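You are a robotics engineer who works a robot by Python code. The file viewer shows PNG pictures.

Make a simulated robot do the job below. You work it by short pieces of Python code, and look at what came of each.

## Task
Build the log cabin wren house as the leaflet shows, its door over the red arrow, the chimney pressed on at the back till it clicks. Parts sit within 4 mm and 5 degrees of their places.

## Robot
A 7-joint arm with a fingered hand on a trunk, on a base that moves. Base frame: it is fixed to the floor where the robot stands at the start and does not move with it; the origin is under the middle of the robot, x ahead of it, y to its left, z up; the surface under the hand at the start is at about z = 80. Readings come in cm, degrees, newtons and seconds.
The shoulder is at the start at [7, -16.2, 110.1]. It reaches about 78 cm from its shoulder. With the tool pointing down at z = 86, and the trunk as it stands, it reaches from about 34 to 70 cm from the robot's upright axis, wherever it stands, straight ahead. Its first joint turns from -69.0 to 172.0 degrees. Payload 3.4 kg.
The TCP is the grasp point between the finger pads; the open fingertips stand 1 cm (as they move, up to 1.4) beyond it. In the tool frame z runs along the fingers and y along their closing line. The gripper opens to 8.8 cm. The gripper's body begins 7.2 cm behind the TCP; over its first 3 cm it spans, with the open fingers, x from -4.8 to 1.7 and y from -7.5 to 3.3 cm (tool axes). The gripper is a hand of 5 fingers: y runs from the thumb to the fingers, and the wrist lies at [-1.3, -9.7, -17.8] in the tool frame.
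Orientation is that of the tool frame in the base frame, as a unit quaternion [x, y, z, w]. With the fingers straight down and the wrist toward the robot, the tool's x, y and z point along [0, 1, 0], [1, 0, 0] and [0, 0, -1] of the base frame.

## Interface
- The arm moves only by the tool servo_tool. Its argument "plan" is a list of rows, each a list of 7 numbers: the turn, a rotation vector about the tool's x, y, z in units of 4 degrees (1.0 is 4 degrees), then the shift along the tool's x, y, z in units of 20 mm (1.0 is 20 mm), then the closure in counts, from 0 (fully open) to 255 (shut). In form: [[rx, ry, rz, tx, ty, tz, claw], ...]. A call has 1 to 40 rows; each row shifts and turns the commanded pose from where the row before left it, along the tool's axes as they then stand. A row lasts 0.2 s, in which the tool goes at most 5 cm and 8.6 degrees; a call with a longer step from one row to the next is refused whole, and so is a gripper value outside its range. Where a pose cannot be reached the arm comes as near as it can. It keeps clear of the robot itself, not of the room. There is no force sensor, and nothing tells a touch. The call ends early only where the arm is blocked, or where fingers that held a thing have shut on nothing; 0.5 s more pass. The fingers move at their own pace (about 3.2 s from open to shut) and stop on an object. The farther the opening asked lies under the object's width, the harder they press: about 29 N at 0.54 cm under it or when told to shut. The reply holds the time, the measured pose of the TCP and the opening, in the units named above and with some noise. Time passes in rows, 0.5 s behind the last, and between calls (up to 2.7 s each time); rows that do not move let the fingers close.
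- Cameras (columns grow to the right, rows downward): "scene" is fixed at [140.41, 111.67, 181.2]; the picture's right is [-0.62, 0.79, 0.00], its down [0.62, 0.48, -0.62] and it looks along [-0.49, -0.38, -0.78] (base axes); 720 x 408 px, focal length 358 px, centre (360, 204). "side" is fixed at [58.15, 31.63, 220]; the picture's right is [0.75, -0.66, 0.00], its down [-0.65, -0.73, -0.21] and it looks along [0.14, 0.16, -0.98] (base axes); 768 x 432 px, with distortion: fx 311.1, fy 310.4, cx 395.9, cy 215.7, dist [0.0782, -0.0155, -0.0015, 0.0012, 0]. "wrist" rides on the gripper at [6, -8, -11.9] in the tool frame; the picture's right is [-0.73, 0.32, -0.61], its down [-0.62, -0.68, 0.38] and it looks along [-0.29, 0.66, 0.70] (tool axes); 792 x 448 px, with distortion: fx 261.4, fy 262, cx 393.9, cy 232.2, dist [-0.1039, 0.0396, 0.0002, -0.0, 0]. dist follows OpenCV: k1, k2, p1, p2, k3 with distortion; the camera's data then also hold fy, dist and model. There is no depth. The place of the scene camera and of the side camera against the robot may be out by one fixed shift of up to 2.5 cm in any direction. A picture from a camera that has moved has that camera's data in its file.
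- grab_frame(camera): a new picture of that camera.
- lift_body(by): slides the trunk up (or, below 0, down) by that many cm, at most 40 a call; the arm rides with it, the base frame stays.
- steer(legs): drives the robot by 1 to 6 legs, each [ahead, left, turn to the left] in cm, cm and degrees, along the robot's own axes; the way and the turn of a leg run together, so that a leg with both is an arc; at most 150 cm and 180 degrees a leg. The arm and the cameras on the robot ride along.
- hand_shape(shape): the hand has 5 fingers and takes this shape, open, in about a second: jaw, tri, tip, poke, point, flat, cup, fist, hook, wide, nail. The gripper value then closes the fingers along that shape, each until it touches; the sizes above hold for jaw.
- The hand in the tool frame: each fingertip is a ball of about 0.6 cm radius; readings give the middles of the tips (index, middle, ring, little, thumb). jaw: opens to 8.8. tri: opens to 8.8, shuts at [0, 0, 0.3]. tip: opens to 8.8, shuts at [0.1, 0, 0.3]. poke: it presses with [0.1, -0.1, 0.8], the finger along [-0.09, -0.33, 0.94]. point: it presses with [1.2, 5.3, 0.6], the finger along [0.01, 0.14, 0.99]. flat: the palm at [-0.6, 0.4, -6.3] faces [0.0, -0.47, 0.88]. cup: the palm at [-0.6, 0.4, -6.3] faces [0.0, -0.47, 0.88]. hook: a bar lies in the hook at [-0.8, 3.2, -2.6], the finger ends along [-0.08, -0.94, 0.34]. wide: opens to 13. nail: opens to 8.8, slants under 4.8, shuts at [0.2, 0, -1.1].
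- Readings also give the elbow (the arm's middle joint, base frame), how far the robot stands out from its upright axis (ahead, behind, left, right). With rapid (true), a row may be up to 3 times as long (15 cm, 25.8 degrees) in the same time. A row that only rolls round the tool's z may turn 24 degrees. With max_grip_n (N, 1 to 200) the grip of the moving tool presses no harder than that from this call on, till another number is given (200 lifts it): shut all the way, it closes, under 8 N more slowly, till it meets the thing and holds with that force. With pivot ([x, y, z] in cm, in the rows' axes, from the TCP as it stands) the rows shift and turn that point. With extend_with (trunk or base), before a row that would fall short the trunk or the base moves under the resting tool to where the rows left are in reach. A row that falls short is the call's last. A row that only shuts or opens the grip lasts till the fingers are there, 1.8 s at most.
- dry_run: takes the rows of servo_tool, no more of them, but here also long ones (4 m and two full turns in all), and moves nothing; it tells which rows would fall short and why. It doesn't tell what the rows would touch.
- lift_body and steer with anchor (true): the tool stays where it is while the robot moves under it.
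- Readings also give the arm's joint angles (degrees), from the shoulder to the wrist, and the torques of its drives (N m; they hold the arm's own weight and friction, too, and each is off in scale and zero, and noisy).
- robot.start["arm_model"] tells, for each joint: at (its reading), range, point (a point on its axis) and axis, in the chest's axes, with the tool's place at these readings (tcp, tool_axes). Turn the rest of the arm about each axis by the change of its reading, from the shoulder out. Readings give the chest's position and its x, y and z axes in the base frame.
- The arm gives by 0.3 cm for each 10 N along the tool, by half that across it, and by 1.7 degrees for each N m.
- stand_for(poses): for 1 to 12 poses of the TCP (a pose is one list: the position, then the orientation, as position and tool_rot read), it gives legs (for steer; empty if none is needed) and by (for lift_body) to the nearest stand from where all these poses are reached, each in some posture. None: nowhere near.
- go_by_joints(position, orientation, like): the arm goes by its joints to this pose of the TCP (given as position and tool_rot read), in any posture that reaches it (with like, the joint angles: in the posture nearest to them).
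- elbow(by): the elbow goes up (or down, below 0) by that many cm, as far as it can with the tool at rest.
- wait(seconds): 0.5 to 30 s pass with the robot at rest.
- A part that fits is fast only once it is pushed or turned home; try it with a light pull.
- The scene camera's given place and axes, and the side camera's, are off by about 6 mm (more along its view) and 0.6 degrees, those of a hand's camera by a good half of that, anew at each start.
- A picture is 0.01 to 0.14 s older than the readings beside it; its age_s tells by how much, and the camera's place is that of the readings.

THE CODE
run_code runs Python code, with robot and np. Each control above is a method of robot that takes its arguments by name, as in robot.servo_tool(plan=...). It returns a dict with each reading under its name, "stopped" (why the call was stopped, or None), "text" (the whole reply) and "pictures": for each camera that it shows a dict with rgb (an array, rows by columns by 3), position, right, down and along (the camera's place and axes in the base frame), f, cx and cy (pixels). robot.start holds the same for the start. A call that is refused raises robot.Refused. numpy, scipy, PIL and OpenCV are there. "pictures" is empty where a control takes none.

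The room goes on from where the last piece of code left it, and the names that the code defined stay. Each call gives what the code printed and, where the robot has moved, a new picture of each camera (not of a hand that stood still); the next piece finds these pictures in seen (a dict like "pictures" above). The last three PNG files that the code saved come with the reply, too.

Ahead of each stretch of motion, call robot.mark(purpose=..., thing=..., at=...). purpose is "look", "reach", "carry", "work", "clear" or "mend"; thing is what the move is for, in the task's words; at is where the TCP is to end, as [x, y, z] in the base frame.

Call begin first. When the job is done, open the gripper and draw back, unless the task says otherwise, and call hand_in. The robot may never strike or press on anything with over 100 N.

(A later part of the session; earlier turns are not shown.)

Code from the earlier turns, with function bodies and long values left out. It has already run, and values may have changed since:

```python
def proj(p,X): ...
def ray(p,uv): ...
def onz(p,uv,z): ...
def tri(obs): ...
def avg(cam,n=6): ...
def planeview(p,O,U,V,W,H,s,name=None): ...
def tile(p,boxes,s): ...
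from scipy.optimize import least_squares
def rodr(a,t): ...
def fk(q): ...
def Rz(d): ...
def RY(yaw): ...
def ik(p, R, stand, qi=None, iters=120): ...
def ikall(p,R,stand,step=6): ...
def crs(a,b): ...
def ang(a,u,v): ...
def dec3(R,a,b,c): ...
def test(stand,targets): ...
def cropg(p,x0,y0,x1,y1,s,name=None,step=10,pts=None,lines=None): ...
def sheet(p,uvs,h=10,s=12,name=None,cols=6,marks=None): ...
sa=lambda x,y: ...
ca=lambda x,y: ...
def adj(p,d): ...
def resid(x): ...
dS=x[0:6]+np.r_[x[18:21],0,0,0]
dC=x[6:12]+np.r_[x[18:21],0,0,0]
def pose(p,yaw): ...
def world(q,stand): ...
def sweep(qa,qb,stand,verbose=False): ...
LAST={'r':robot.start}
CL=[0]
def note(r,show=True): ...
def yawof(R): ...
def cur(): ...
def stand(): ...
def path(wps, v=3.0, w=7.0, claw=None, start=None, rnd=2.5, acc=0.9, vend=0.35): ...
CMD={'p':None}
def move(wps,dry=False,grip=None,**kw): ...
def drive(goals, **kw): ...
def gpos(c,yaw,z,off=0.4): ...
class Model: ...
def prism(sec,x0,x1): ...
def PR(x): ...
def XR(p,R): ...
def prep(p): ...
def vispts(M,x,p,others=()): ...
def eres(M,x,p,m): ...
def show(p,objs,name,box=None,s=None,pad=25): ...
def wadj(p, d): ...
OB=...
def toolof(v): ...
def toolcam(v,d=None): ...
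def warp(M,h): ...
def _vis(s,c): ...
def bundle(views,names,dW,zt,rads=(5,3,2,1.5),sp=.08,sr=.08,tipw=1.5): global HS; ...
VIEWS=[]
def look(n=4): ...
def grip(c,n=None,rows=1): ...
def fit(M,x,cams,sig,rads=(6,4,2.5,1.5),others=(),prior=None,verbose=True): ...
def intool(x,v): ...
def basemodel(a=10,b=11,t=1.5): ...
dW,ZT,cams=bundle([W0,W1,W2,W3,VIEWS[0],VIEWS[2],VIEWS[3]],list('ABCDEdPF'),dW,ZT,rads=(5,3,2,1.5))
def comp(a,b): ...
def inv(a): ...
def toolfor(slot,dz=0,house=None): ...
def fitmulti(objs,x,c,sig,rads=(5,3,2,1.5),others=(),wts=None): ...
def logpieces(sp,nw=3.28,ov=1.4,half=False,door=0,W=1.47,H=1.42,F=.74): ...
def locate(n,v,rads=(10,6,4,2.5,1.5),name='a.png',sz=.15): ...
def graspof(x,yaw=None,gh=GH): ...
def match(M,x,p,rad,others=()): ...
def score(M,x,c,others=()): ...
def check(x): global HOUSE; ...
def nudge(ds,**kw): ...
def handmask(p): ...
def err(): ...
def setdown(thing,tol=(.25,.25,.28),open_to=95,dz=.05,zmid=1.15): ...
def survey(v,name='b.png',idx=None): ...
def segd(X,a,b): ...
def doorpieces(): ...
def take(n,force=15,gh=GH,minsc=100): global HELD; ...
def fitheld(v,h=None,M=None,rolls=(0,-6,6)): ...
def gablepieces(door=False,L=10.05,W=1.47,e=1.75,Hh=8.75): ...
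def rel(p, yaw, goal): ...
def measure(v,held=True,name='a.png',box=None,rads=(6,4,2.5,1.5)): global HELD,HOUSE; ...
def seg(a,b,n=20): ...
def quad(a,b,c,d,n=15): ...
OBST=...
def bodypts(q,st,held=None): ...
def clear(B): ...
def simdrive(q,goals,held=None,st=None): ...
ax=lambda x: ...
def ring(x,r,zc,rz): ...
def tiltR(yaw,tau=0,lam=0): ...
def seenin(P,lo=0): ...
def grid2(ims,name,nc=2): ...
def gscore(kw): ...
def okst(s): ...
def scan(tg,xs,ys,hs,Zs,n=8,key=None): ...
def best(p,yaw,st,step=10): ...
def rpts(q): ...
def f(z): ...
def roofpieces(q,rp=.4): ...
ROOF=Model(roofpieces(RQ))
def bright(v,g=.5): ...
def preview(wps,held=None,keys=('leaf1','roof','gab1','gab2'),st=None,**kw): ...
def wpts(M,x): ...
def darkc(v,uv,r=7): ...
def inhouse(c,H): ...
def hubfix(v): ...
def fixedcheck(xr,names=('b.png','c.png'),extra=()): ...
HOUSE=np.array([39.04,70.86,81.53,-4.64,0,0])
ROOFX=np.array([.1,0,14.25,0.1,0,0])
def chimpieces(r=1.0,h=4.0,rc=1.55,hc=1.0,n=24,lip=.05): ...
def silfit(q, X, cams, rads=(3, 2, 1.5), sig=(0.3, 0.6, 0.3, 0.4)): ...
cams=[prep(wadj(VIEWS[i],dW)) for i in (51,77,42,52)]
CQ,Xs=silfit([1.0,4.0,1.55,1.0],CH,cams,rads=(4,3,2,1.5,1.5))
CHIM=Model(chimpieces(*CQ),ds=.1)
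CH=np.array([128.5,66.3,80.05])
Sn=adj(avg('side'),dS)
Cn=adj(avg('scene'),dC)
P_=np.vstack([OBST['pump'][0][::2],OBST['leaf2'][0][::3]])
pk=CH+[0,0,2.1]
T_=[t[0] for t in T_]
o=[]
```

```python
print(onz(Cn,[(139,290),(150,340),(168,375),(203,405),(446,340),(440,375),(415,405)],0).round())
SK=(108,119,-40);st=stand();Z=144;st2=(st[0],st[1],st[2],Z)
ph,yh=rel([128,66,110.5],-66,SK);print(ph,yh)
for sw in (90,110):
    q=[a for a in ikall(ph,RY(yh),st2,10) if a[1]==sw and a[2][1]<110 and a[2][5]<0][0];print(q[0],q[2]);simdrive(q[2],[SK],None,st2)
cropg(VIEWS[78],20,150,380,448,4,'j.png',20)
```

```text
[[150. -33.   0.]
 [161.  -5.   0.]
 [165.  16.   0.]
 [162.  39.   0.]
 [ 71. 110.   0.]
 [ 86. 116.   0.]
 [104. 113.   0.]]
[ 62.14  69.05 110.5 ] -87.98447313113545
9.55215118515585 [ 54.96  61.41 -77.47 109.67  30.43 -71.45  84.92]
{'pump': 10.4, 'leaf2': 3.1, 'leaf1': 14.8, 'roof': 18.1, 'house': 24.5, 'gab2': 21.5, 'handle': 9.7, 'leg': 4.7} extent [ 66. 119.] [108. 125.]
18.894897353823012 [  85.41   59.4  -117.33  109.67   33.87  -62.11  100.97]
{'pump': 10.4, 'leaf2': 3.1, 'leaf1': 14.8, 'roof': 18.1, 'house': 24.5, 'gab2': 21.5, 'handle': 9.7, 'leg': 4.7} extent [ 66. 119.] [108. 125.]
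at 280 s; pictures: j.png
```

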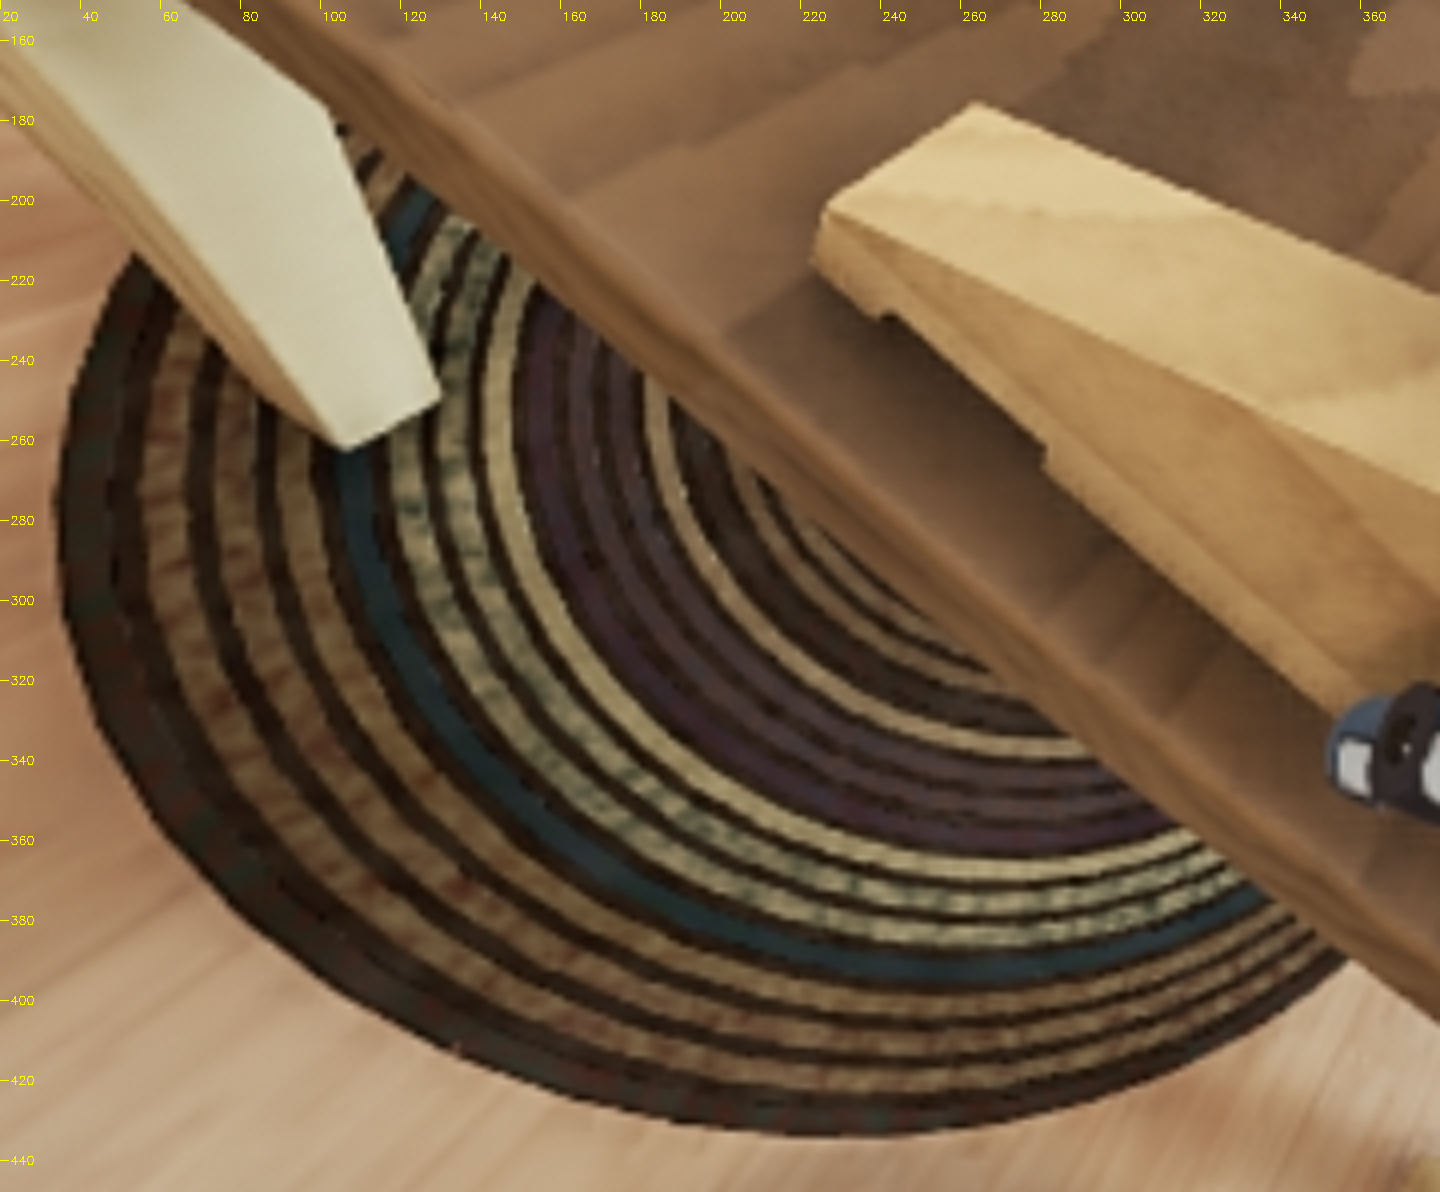

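```python
SK=(108,119.5,-41)
robot.mark(purpose='clear',thing='roof',at=(CMD['p'][0]+[0,0,11]).tolist())
r=note(robot.lift_body(by=11));CMD['p']=None
VRoof=look()
robot.mark(purpose='reach',thing='chimney',at=pk.tolist())
r=note(robot.hand_shape(shape='tri'));CL[0]=0;print(r['fingertips'])
ph,yh=rel([128,66,111],-66,SK)
r=move([(ph,yh)],v=3.5,claw=75);print(r['fingertips'])
if not r['stopped']:
    simdrive(np.array(r['joint angles']),[SK])
    r=drive([SK]);v=look()
    c=wadj(v,dW);x=fit(CHIM,OB['K'][1],c,[1,1,.1,.01,.01,.01],rads=(6,4,2.5,1.5));OB['K'][1]=x;show(c,[(CHIM,x)],'a.png',pad=40)
```

```text
t 282.0 stop None pos [39.29, 70.44, 108.31] yaw -86.45 ztilt [-0.12  0.23] w 4.92 
   q [78.2, 92.9, -116.4, 104.8, 32.9, -32.1, 75.3] tq [5.01, 2.96, 6.73, 1.23, -0.35, 0.04, -0.1] 
   elbow [25.54, 96.52, 142.31] base [63.81, 125.88, -62.0] chest [63.35, 125.63, 143.6]
view 94 tool [ 39.25  70.5  108.15] yaw -86.41 tilt [-0.08  0.35]
t 282.9 stop None pos [39.28, 70.49, 108.35] yaw -86.45 ztilt [-0.12  0.23] w 8.41 
   q [78.3, 93.0, -116.3, 104.9, 33.0, -32.2, 75.3] tq [4.71, 2.49, 6.78, 0.65, -0.43, 0.13, -0.03] 
   elbow [25.63, 97.07, 142.1] base [63.81, 125.88, -62.0] chest [63.34, 125.66, 143.6]
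[[0.66, 4.99, 0.22], [-0.87, 4.93, 0.28], [-2.07, -0.58, -4.26], [-3.05, -0.83, -4.71], [-0.03, -5.01, 0.04]]
t 285.4 stop None pos [62.84, 68.39, 111.18] yaw -87.02 ztilt [-0.01  0.34] w 6.32 
   q [82.4, 59.8, -110.2, 108.7, 36.3, -63.9, 95.2] tq [11.2, 1.17, 6.82, 1.35, -0.74, 0.04, -0.02] 
   elbow [38.64, 84.43, 140.16] base [63.81, 125.88, -62.0] chest [63.6, 125.71, 143.62]
[[0.66, 3.61, 0.36], [-0.69, 3.57, 0.32], [-2.09, -0.6, -4.59], [-2.95, -0.73, -5.24], [0.03, -3.8, 0.28]]
{'pump': 11.2, 'leaf2': 3.9, 'leaf1': 14.6, 'roof': 19.4, 'gab2': 22.8, 'handle': 10.5, 'leg': 4.9} extent [ 66. 119.] [108. 125.]
legs [[32.7, 31.1, 21.0]]
t 288.8 stop None pos [127.16, 65.01, 111.55] yaw -66.35 ztilt [-0.14  0.09] w 6.32 
   q [81.7, 62.2, -110.5, 107.2, 36.0, -59.8, 93.7] tq [11.41, 1.41, 7.03, 0.8, -0.61, -0.04, -0.07] 
   elbow [97.6, 71.48, 140.19] base [107.51, 118.8, -41.3] chest [109.07, 120.59, 144.0]
view 95 tool [127.15  65.09 111.32] yaw -66.35 tilt [0.01 0.12]
fit [128.43  66.52  80.04   0.    -0.     0.  ] sd [0.02 0.03 0.1  0.01 0.01 0.01] n [161] rms 0.33
at 289 s; pictures: scene, wrist, side, a.png
```

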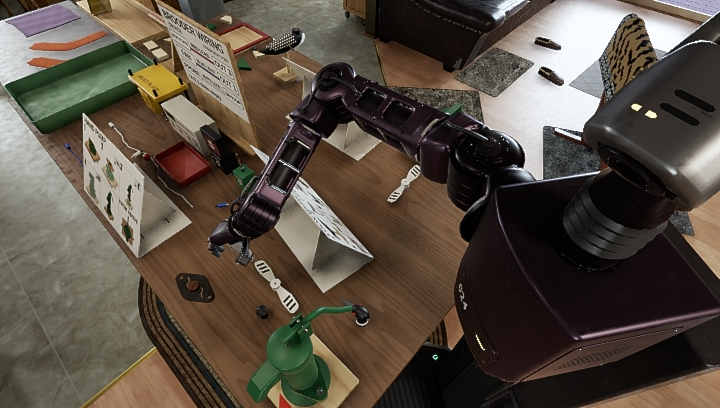

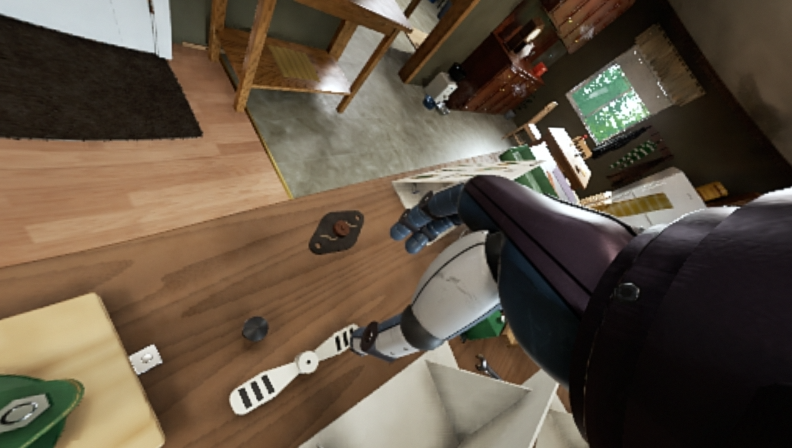

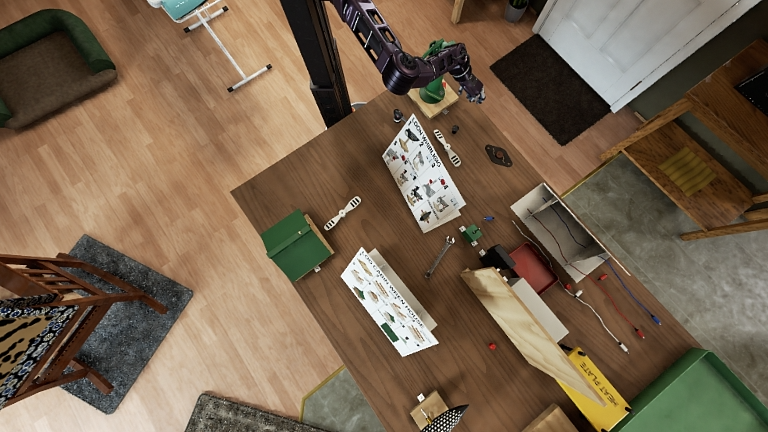

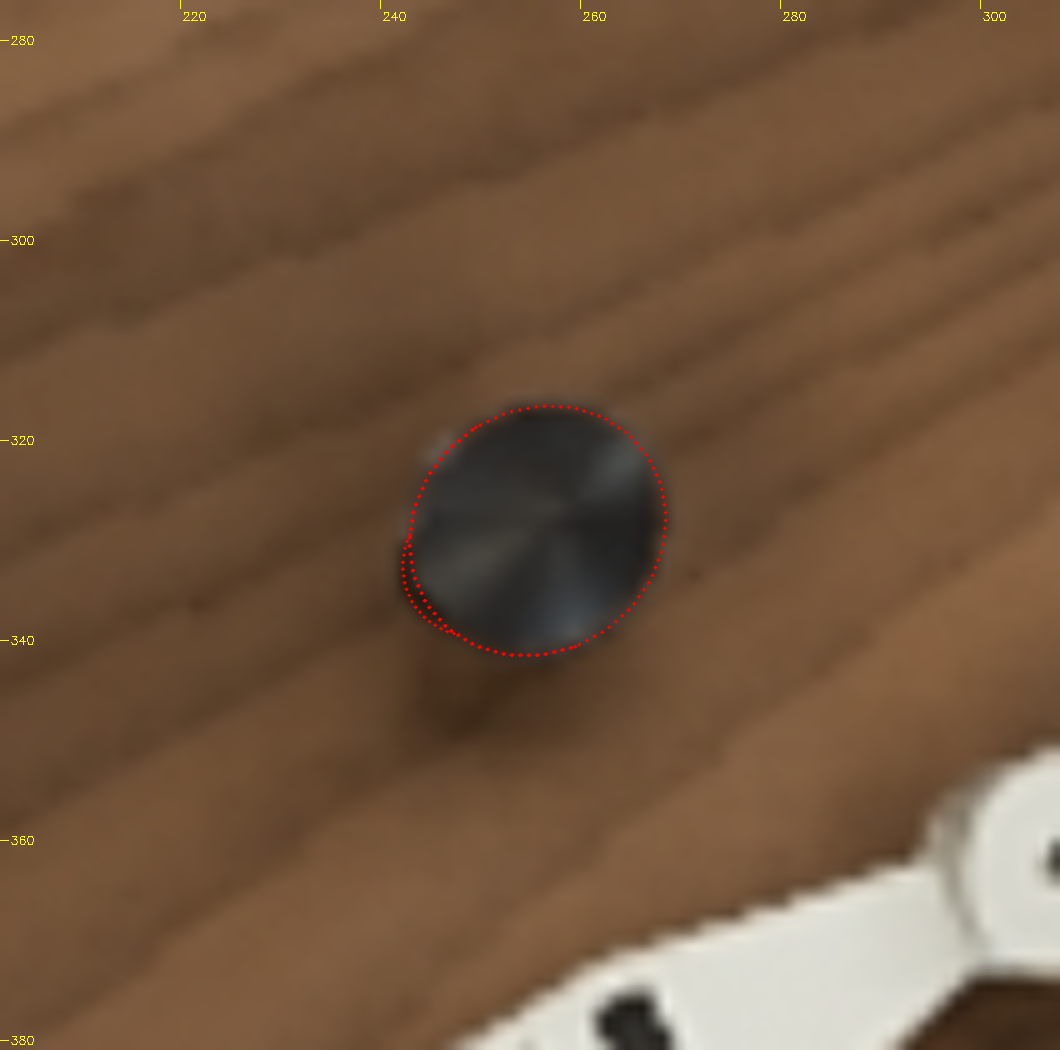

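```python
print(r['text']);print(r['chest axes'])
for i in (93,94,95): print(VIEWS[i]['r']['chest axes'],VIEWS[i]['r']['chest position'],VIEWS[i]['r']['robot x, y, heading'])
Sn=adj(avg('side'),dS);Cn=adj(avg('scene'),dC)
cropg(bright(Sn,.6),280,40,420,160,9,'a.png',10)
cropg(bright(Cn,.5),380,250,620,408,6,'b.png',20)
```

```text
time: 288.8
position: [127.16, 65.01, 111.55]
tool_rot: [0.979, 0.205, -0.001, -0.001]
gripper_width: 6.32
shape: tri
fingertips: [[0.66, 3.61, 0.36], [-0.69, 3.57, 0.32], [-2.09, -0.6, -4.59], [-2.95, -0.73, -5.24], [0.03, -3.8, 0.28]]
joint angles: [81.7, 62.2, -110.5, 107.2, 36.0, -59.8, 93.7]
joint torques: [11.41, 1.41, 7.03, 0.8, -0.61, -0.04, -0.07]
elbow: [97.6, 71.48, 140.19]
trunk travel left (down, up): [-92.3, 1.7]
robot x, y, heading: [107.51, 118.8, -41.3]
stands out: [55.7, 26.1, 26.5, 47.1]
chest position: [109.07, 120.59, 144.0]
chest axes: [[0.7506, -0.6608, 0.0003], [0.6607, 0.7505, -0.016], [0.0104, 0.0122, 0.9999]]
[[0.7506, -0.6608, 0.0003], [0.6607, 0.7505, -0.016], [0.0104, 0.0122, 0.9999]]
[[0.4697, -0.8828, 0.0001], [0.8828, 0.4697, 0.0025], [-0.0023, -0.0011, 1.0]] [63.44, 125.68, 132.71] [63.81, 125.88, -62.0]
[[0.4697, -0.8828, -0.0001], [0.8828, 0.4697, 0.0026], [-0.0023, -0.0013, 1.0]] [63.35, 125.63, 143.6] [63.81, 125.88, -62.0]
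[[0.7506, -0.6608, 0.0003], [0.6607, 0.7505, -0.016], [0.0104, 0.0122, 0.9999]] [109.07, 120.59, 144.0] [107.51, 118.8, -41.3]
at 289 s; pictures: a.png, b.png
```

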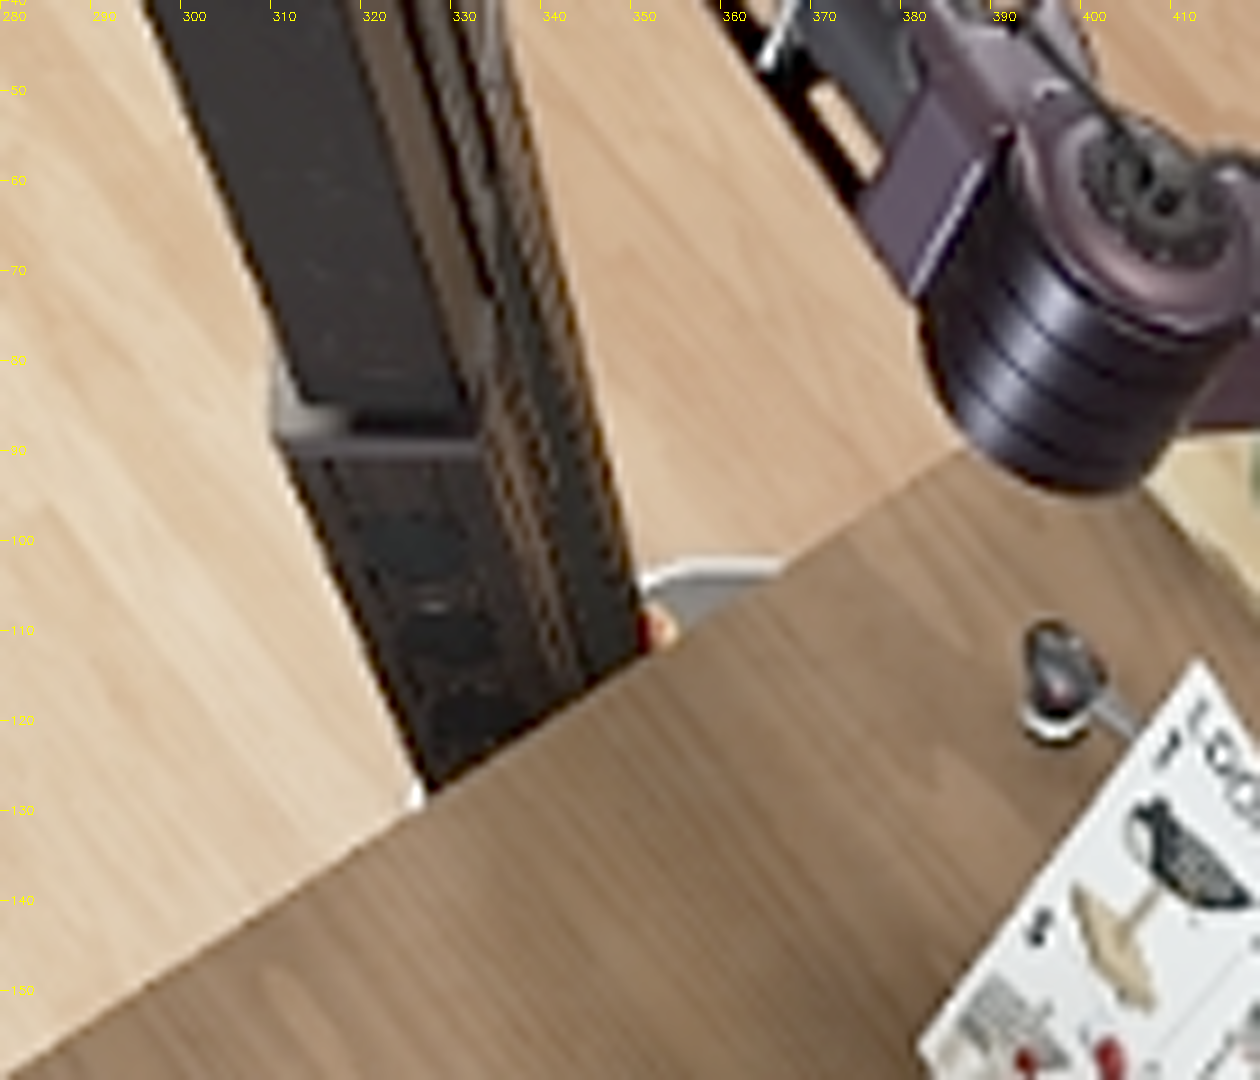

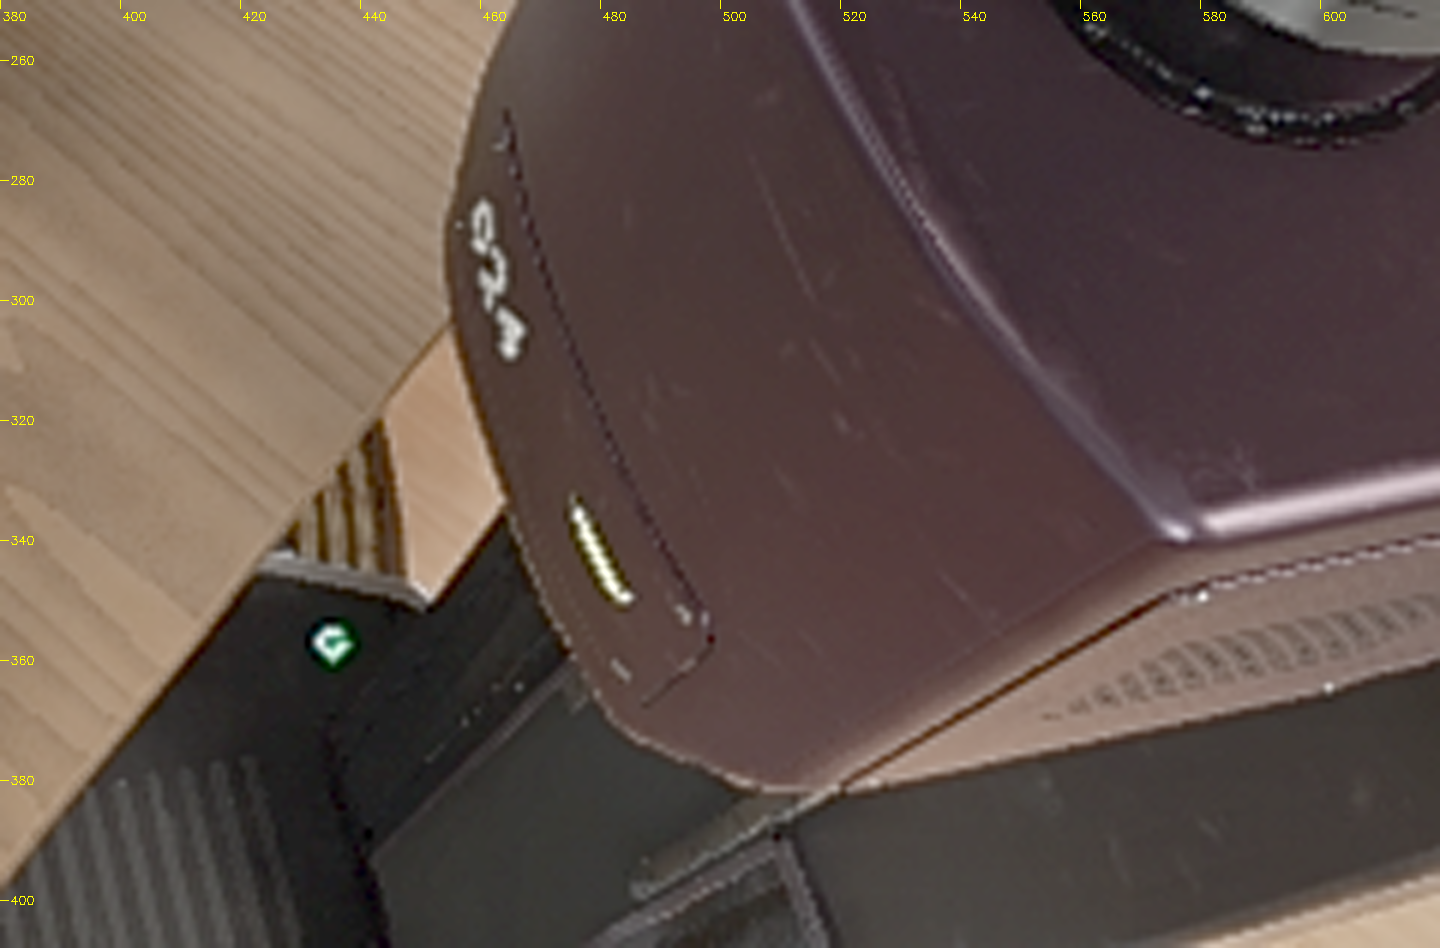

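```python
GK=np.array([-.05,-.1,2.15,0,0,180])
def kpose(X,yaw): R=RY(yaw);return np.array(X[:3])-R@GK[:3],R
pk,Rk=kpose(OB['K'][1],-69)
wps=[(pk+[0,0,14],Rk),(pk+[0,0,6],Rk)]
preview(wps+[(pk,Rk)],keys=('leaf2','pump','handle'),v=3)
move(wps+[(pk,Rk)],dry=True)
robot.mark(purpose='reach',thing='chimney',at=pk.tolist())
r=move(wps,v=3,acc=.6,claw=90)
print({k:round(a,1) for k,a in clear(bodypts(np.array(r['joint angles']),stand())).items() if a<15},r['fingertips'])
v=look();c=wadj(v,dW);x=fit(CHIM,OB['K'][1],c,[1,1,.1,.01,.01,.01],rads=(6,4,2.5,1.5));OB['K'][1]=x;show(c,[(CHIM,x)],'a.png',pad=40)
```

```text
[127.  65. 111.] -66 m 23 110 [  85.   61. -116.  106.   35.  -58.   96.] [17.5, 11.2, 10.4]
[128.  66. 107.] -67 m 24 110 [  77.   58. -112.  102.   30.  -57.   99.] [16.1, 8.2, 7.9]
[128.  66. 101.] -68 m 27 110 [  66.   53. -108.   93.   24.  -54.  104.] [14.2, 4.9, 6.0]
[128.  66.  95.] -69 m 31 110 [  58.   47. -106.   82.   19.  -50.  107.] [10.8, 3.7, 5.7]
[129.  66.  90.] -69 m 38 110 [  50.   39. -103.   67.   15.  -43.  109.] [7.7, 3.7, 6.9]
[129.  66.  84.] -69 m 45 80 [ 31.  29. -67.  47.   4. -34.  87.] [4.6, 3.9, 5.8]
[129.  66.  82.] -69 m 30 80 [ 32.  22. -68.  32.   2. -26.  89.] [5.4, 3.9, 4.3]
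[129.  66.  82.] -69 m 30 80 [ 32.  22. -68.  32.   2. -26.  89.] [5.4, 3.9, 4.3]
13 every row is in reach
fingertips at the last pose, as now bent (base frame): [[130.3, 62.8, 81.7], [128.9, 62.4, 81.8], [126.2, 65.8, 86.7], [125.3, 65.6, 87.3], [127.0, 69.6, 81.8]]
t 292.4 stop None pos [128.22, 65.95, 88.03] yaw -68.91 ztilt [-0.18 -0.27] w 5.82 
   q [51.7, 35.2, -111.5, 60.7, 15.6, -38.1, 116.1] tq [11.99, 2.75, 4.23, 0.08, -0.52, -0.21, -0.04] 
   elbow [107.15, 76.99, 126.13] base [107.52, 118.82, -41.2] chest [109.11, 120.72, 143.7]
{'pump': np.float64(3.6), 'leaf2': np.float64(7.3), 'handle': np.float64(6.9)} [[0.7, 3.39, 0.4], [-0.63, 3.37, 0.32], [-2.09, -0.6, -4.59], [-3.12, -0.63, -5.24], [-0.03, -3.53, 0.27]]
view 96 tool [128.28  66.05  87.97] yaw -68.80 tilt [-0.29 -0.08]
fit [128.47  66.35  79.97  -0.     0.     0.  ] sd [0.01 0.03 0.06 0.01 0.01 0.01] n [196] rms 0.36
at 292 s; pictures: scene, wrist, side, a.png
```

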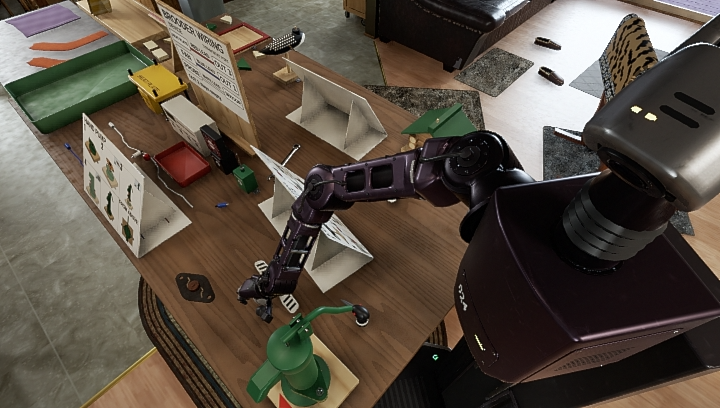

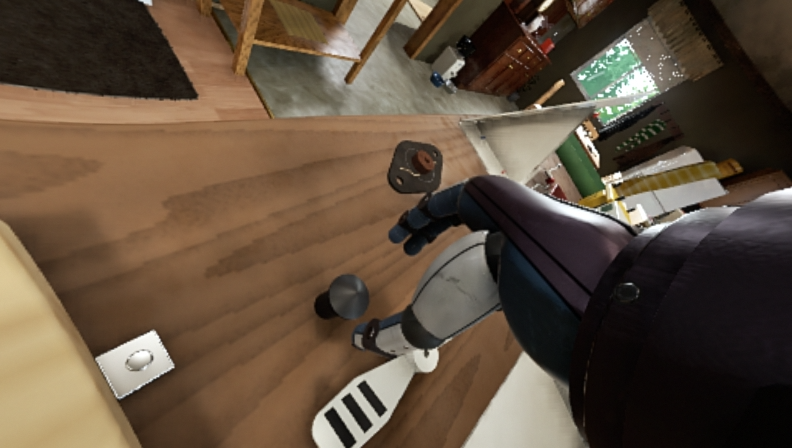

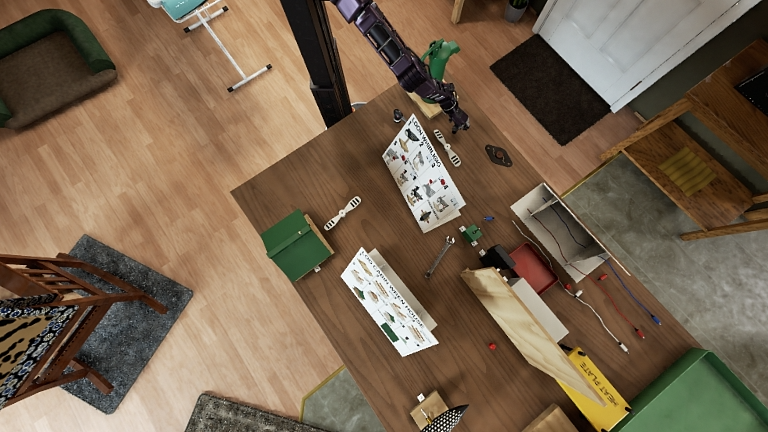

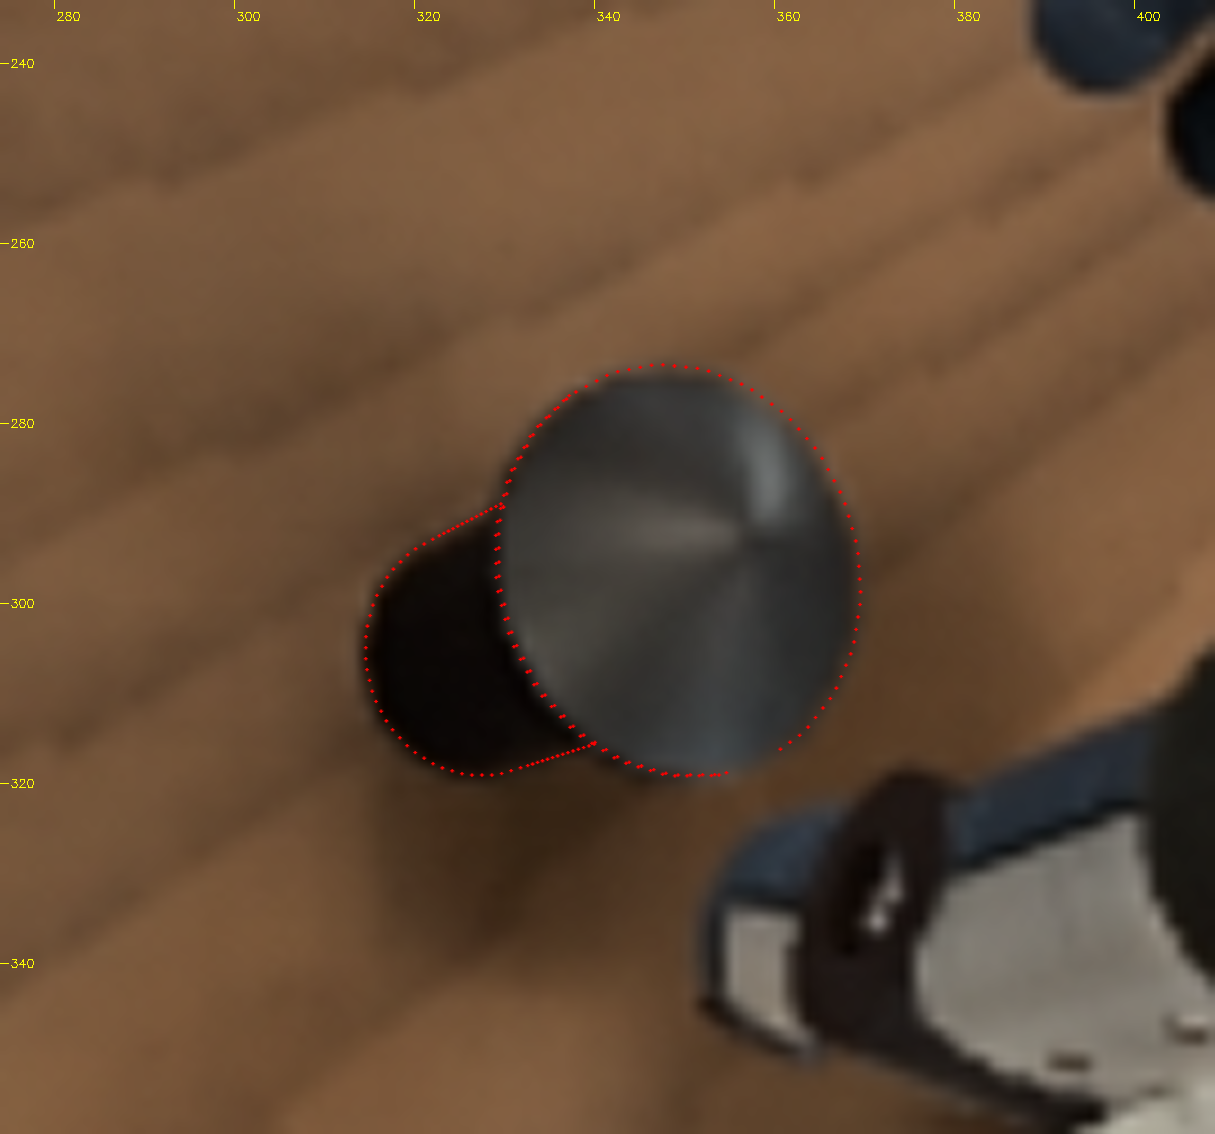

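```python
GK=np.array([0,-.1,2.15,0,0,180])
pk,Rk=kpose(np.r_[OB['K'][1][:2],80.03],-69)
r=move([(pk+[0,0,4.2],Rk),(pk,Rk)],v=1.4,acc=.45,rnd=.8,vend=.2)
v=look();c=wadj(v,dW);x=fit(CHIM,OB['K'][1],c,[1,1,.1,.01,.01,.01],rads=(6,4,2.5,1.5));OB['K'][1]=x;show(c,[(CHIM,x)],'a.png',pad=50)
print(XR(*intool(x,v)),r['fingertips'])
```

```text
t 294.2 stop None pos [128.63, 66.03, 82.27] yaw -69.38 ztilt [ 0.29 -0.3 ] w 5.82 
   q [42.4, 21.1, -108.7, 30.1, 15.5, -23.2, 115.7] tq [12.31, 3.15, 2.37, -0.32, -0.45, -0.22, -0.02] 
   elbow [111.35, 83.2, 121.39] base [107.52, 118.82, -41.2] chest [109.14, 120.76, 143.7]
view 97 tool [128.69  66.04  82.36] yaw -69.24 tilt [ 0.34 -0.24]
fit [128.45  66.18  80.04  -0.     0.     0.  ] sd [0.02 0.05 0.07 0.01 0.01 0.01] n [147] rms 0.48
[  -0.18   -0.22    2.33   20.76   -0.34 -179.76] [[0.7, 3.39, 0.4], [-0.63, 3.37, 0.32], [-2.09, -0.6, -4.59], [-3.12, -0.63, -5.24], [-0.03, -3.53, 0.27]]
at 294 s; pictures: scene, wrist, side, a.png
```

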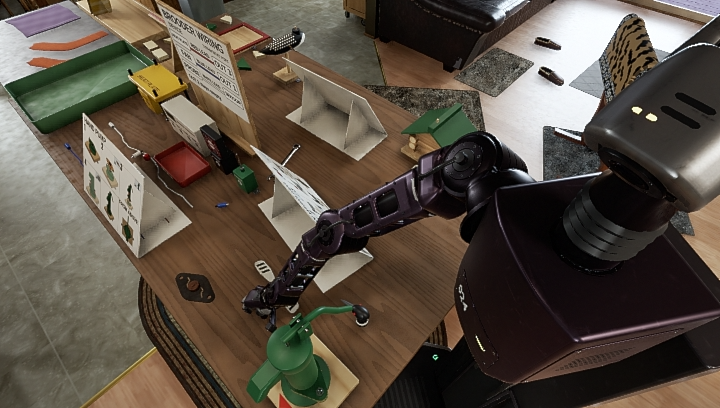

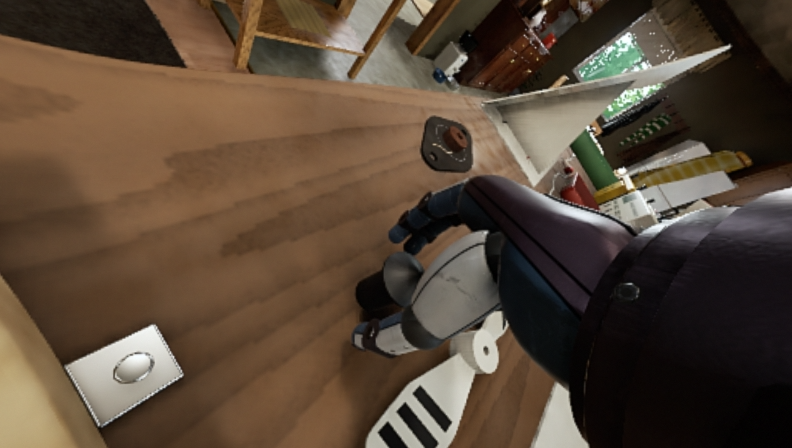

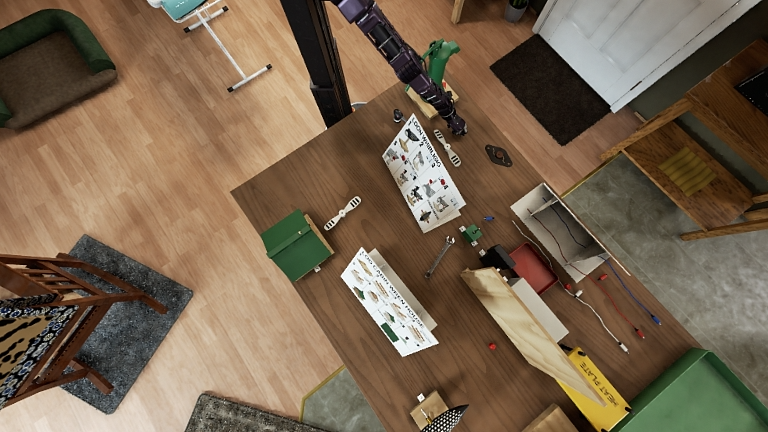

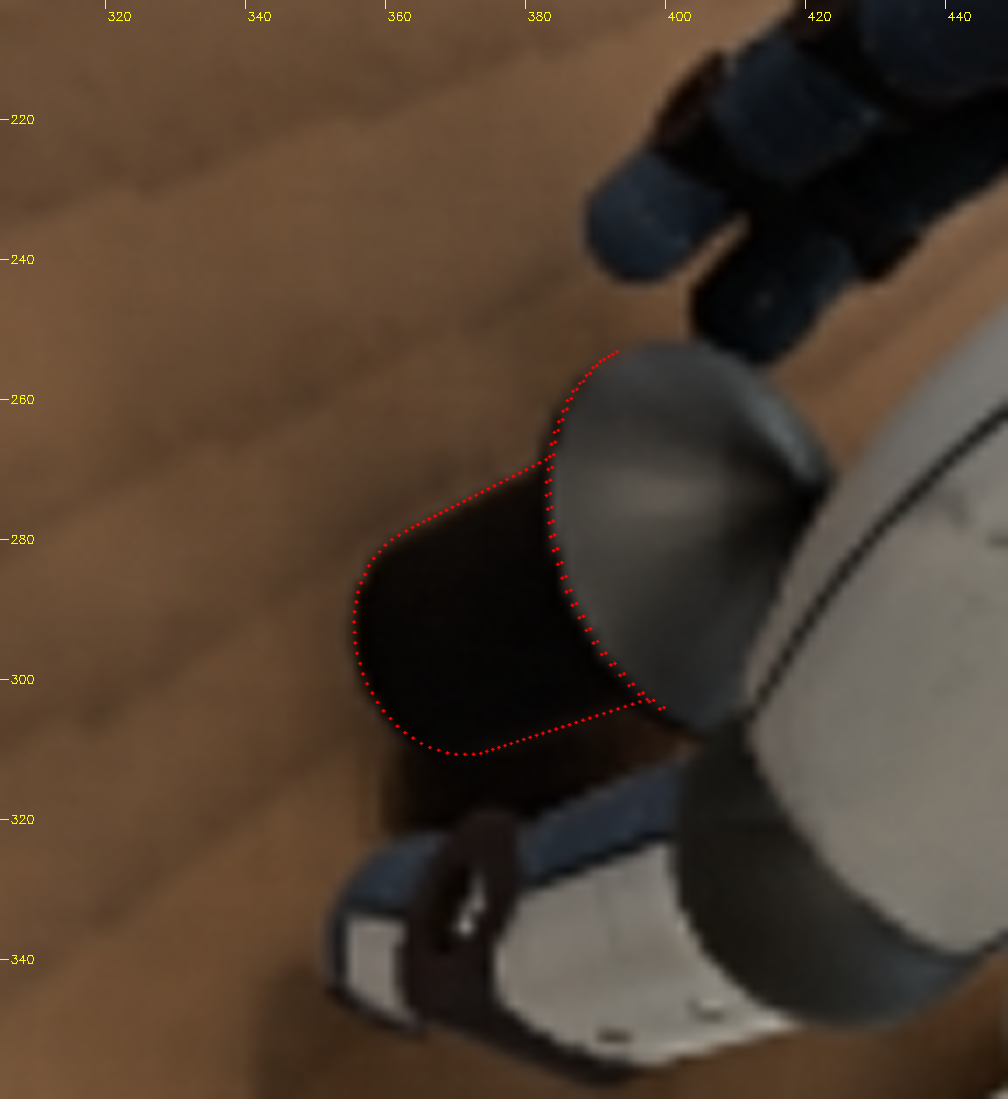

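```python
hK=np.r_[XR(*intool(x,v))[:3],0,0,180]
r=grip(255,12);v=look(8)
cropg(bright(v,.6),335,215,445,335,10,'a.png',10,pts=vispts(CHIM,hK,toolcam(VIEWS[97]))[1][::4]);print(LAST['r']['fingertips'])
```

```text
t 296.5 stop None pos [128.59, 66.01, 82.26] yaw -69.27 ztilt [ 0.17 -0.32] w 1.41 
   q [42.3, 21.0, -108.7, 30.0, 15.4, -23.2, 115.8] tq [12.33, 3.06, 2.77, -0.55, -0.32, -0.18, -0.1] 
   elbow [111.07, 82.81, 120.68] base [107.52, 118.82, -41.2] chest [109.12, 120.76, 143.7]
   tips [[0.83, 0.97, 0.32], [-0.82, 1.22, 0.29], [-2.1, -0.65, -4.98], [-3.02, -0.6, -5.47], [0.07, -1.61, 0.19]]
view 98 tool [128.65  66.02  82.35] yaw -69.24 tilt [ 0.3  -0.33]
[[0.83, 0.97, 0.32], [-0.82, 1.22, 0.29], [-2.1, -0.65, -4.98], [-3.02, -0.6, -5.47], [0.07, -1.61, 0.19]]
at 296 s; pictures: scene, wrist, side, a.png
```

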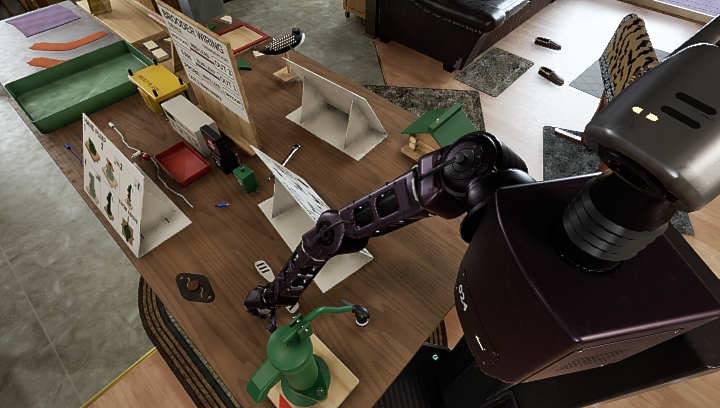

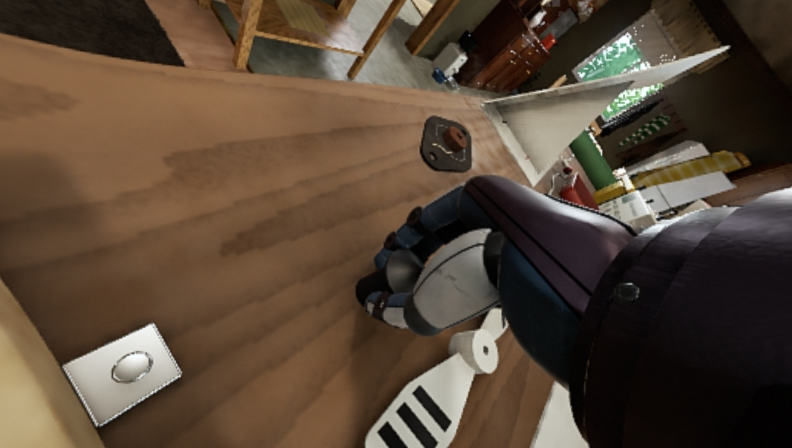

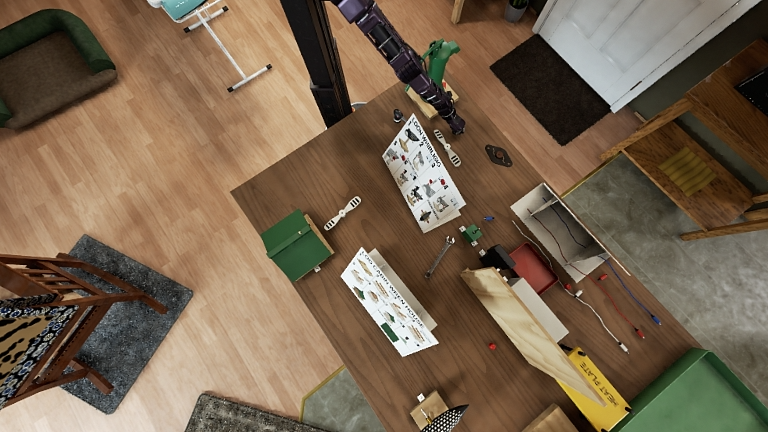

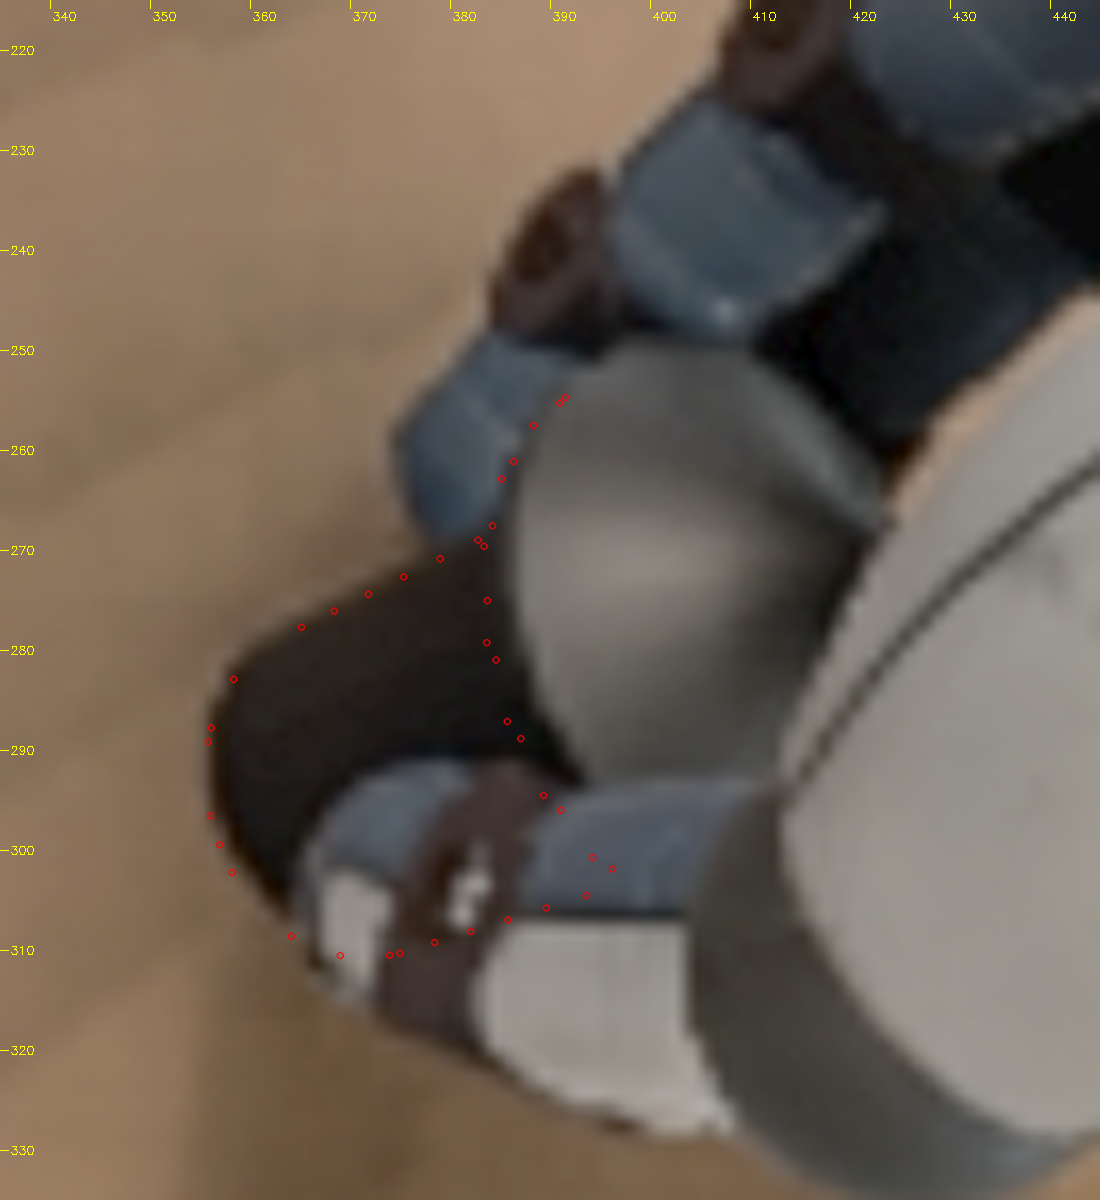

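```python
HOUSE=np.array([39.2,70.7,81.5,-4.64,0,0]);hK=np.array([-.17,-.14,2.32,0,0,180]);HELD=(CHIM,hK)
PEG=PR(comp(comp(HOUSE,ROOFX),[5.45,0,2.48,0,0,0]))[0];print(PEG)
GK=hK.copy();SR=(64.5,125,-81)
pt,Rt=kpose(PEG,-92)
robot.mark(purpose='carry',thing='chimney',at=pt.tolist())
p0_=CMD['p'][0];bx,by,bh=LAST['r']['robot x, y, heading']
ph=Rz(bh-SR[2])@(np.r_[pt[:2],112.5]-[SR[0],SR[1],0])+[bx,by,0];yh=-98+bh-SR[2];print(ph,yh)
print(best(pt,Rt,SR+(143.6,)))
wps=[(p0_+[0,0,10],None),(p0_+[0,0,20],-66),(ph,yh)]
r=move(wps,v=3.5,acc=.6)
v=look();cropg(bright(v,.6),335,215,445,335,8,'a.png',10,pts=vispts(CHIM,hK,toolcam(VIEWS[97]))[1][::4]);print(r['fingertips'])
simdrive(np.array(r['joint angles']),[SR],HELD)
```

```text
[44.73 70.26 98.23]
[127.59  64.1  112.5 ] -58.19999999999999
(np.float64(39.14386519652856), np.int64(110), array([  64.48,   54.86, -106.  ,   90.93,   23.8 ,  -41.86,   88.33]), array([ 29.04,  94.4 , 134.29]))
t 299.7 stop None pos [127.46, 64.16, 112.5] yaw -58.20 ztilt [ 0.03 -0.11] w 1.3 
   q [84.5, 64.2, -111.6, 105.9, 39.0, -52.8, 83.4] tq [11.68, 0.93, 7.19, 0.52, -0.5, 0.01, -0.08] 
   elbow [96.32, 71.86, 140.83] base [107.52, 118.82, -41.2] chest [109.08, 120.7, 143.67]
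view 99 tool [127.64  64.23 112.52] yaw -58.26 tilt [-0.01  0.08]
[[0.67, 1.0, 0.32], [-0.82, 1.22, 0.29], [-2.1, -0.37, -5.49], [-3.13, -0.58, -5.98], [0.13, -1.54, 0.3]]
{'pump': 14.6, 'leaf2': 3.2, 'leaf1': 10.4, 'roof': 10.0, 'house': 20.1, 'gab1': 14.7, 'gab2': 12.5, 'handle': 13.2, 'leg': 3.8} extent [ 64. 119.] [107. 125.]
at 300 s; pictures: scene, wrist, side, a.png
```

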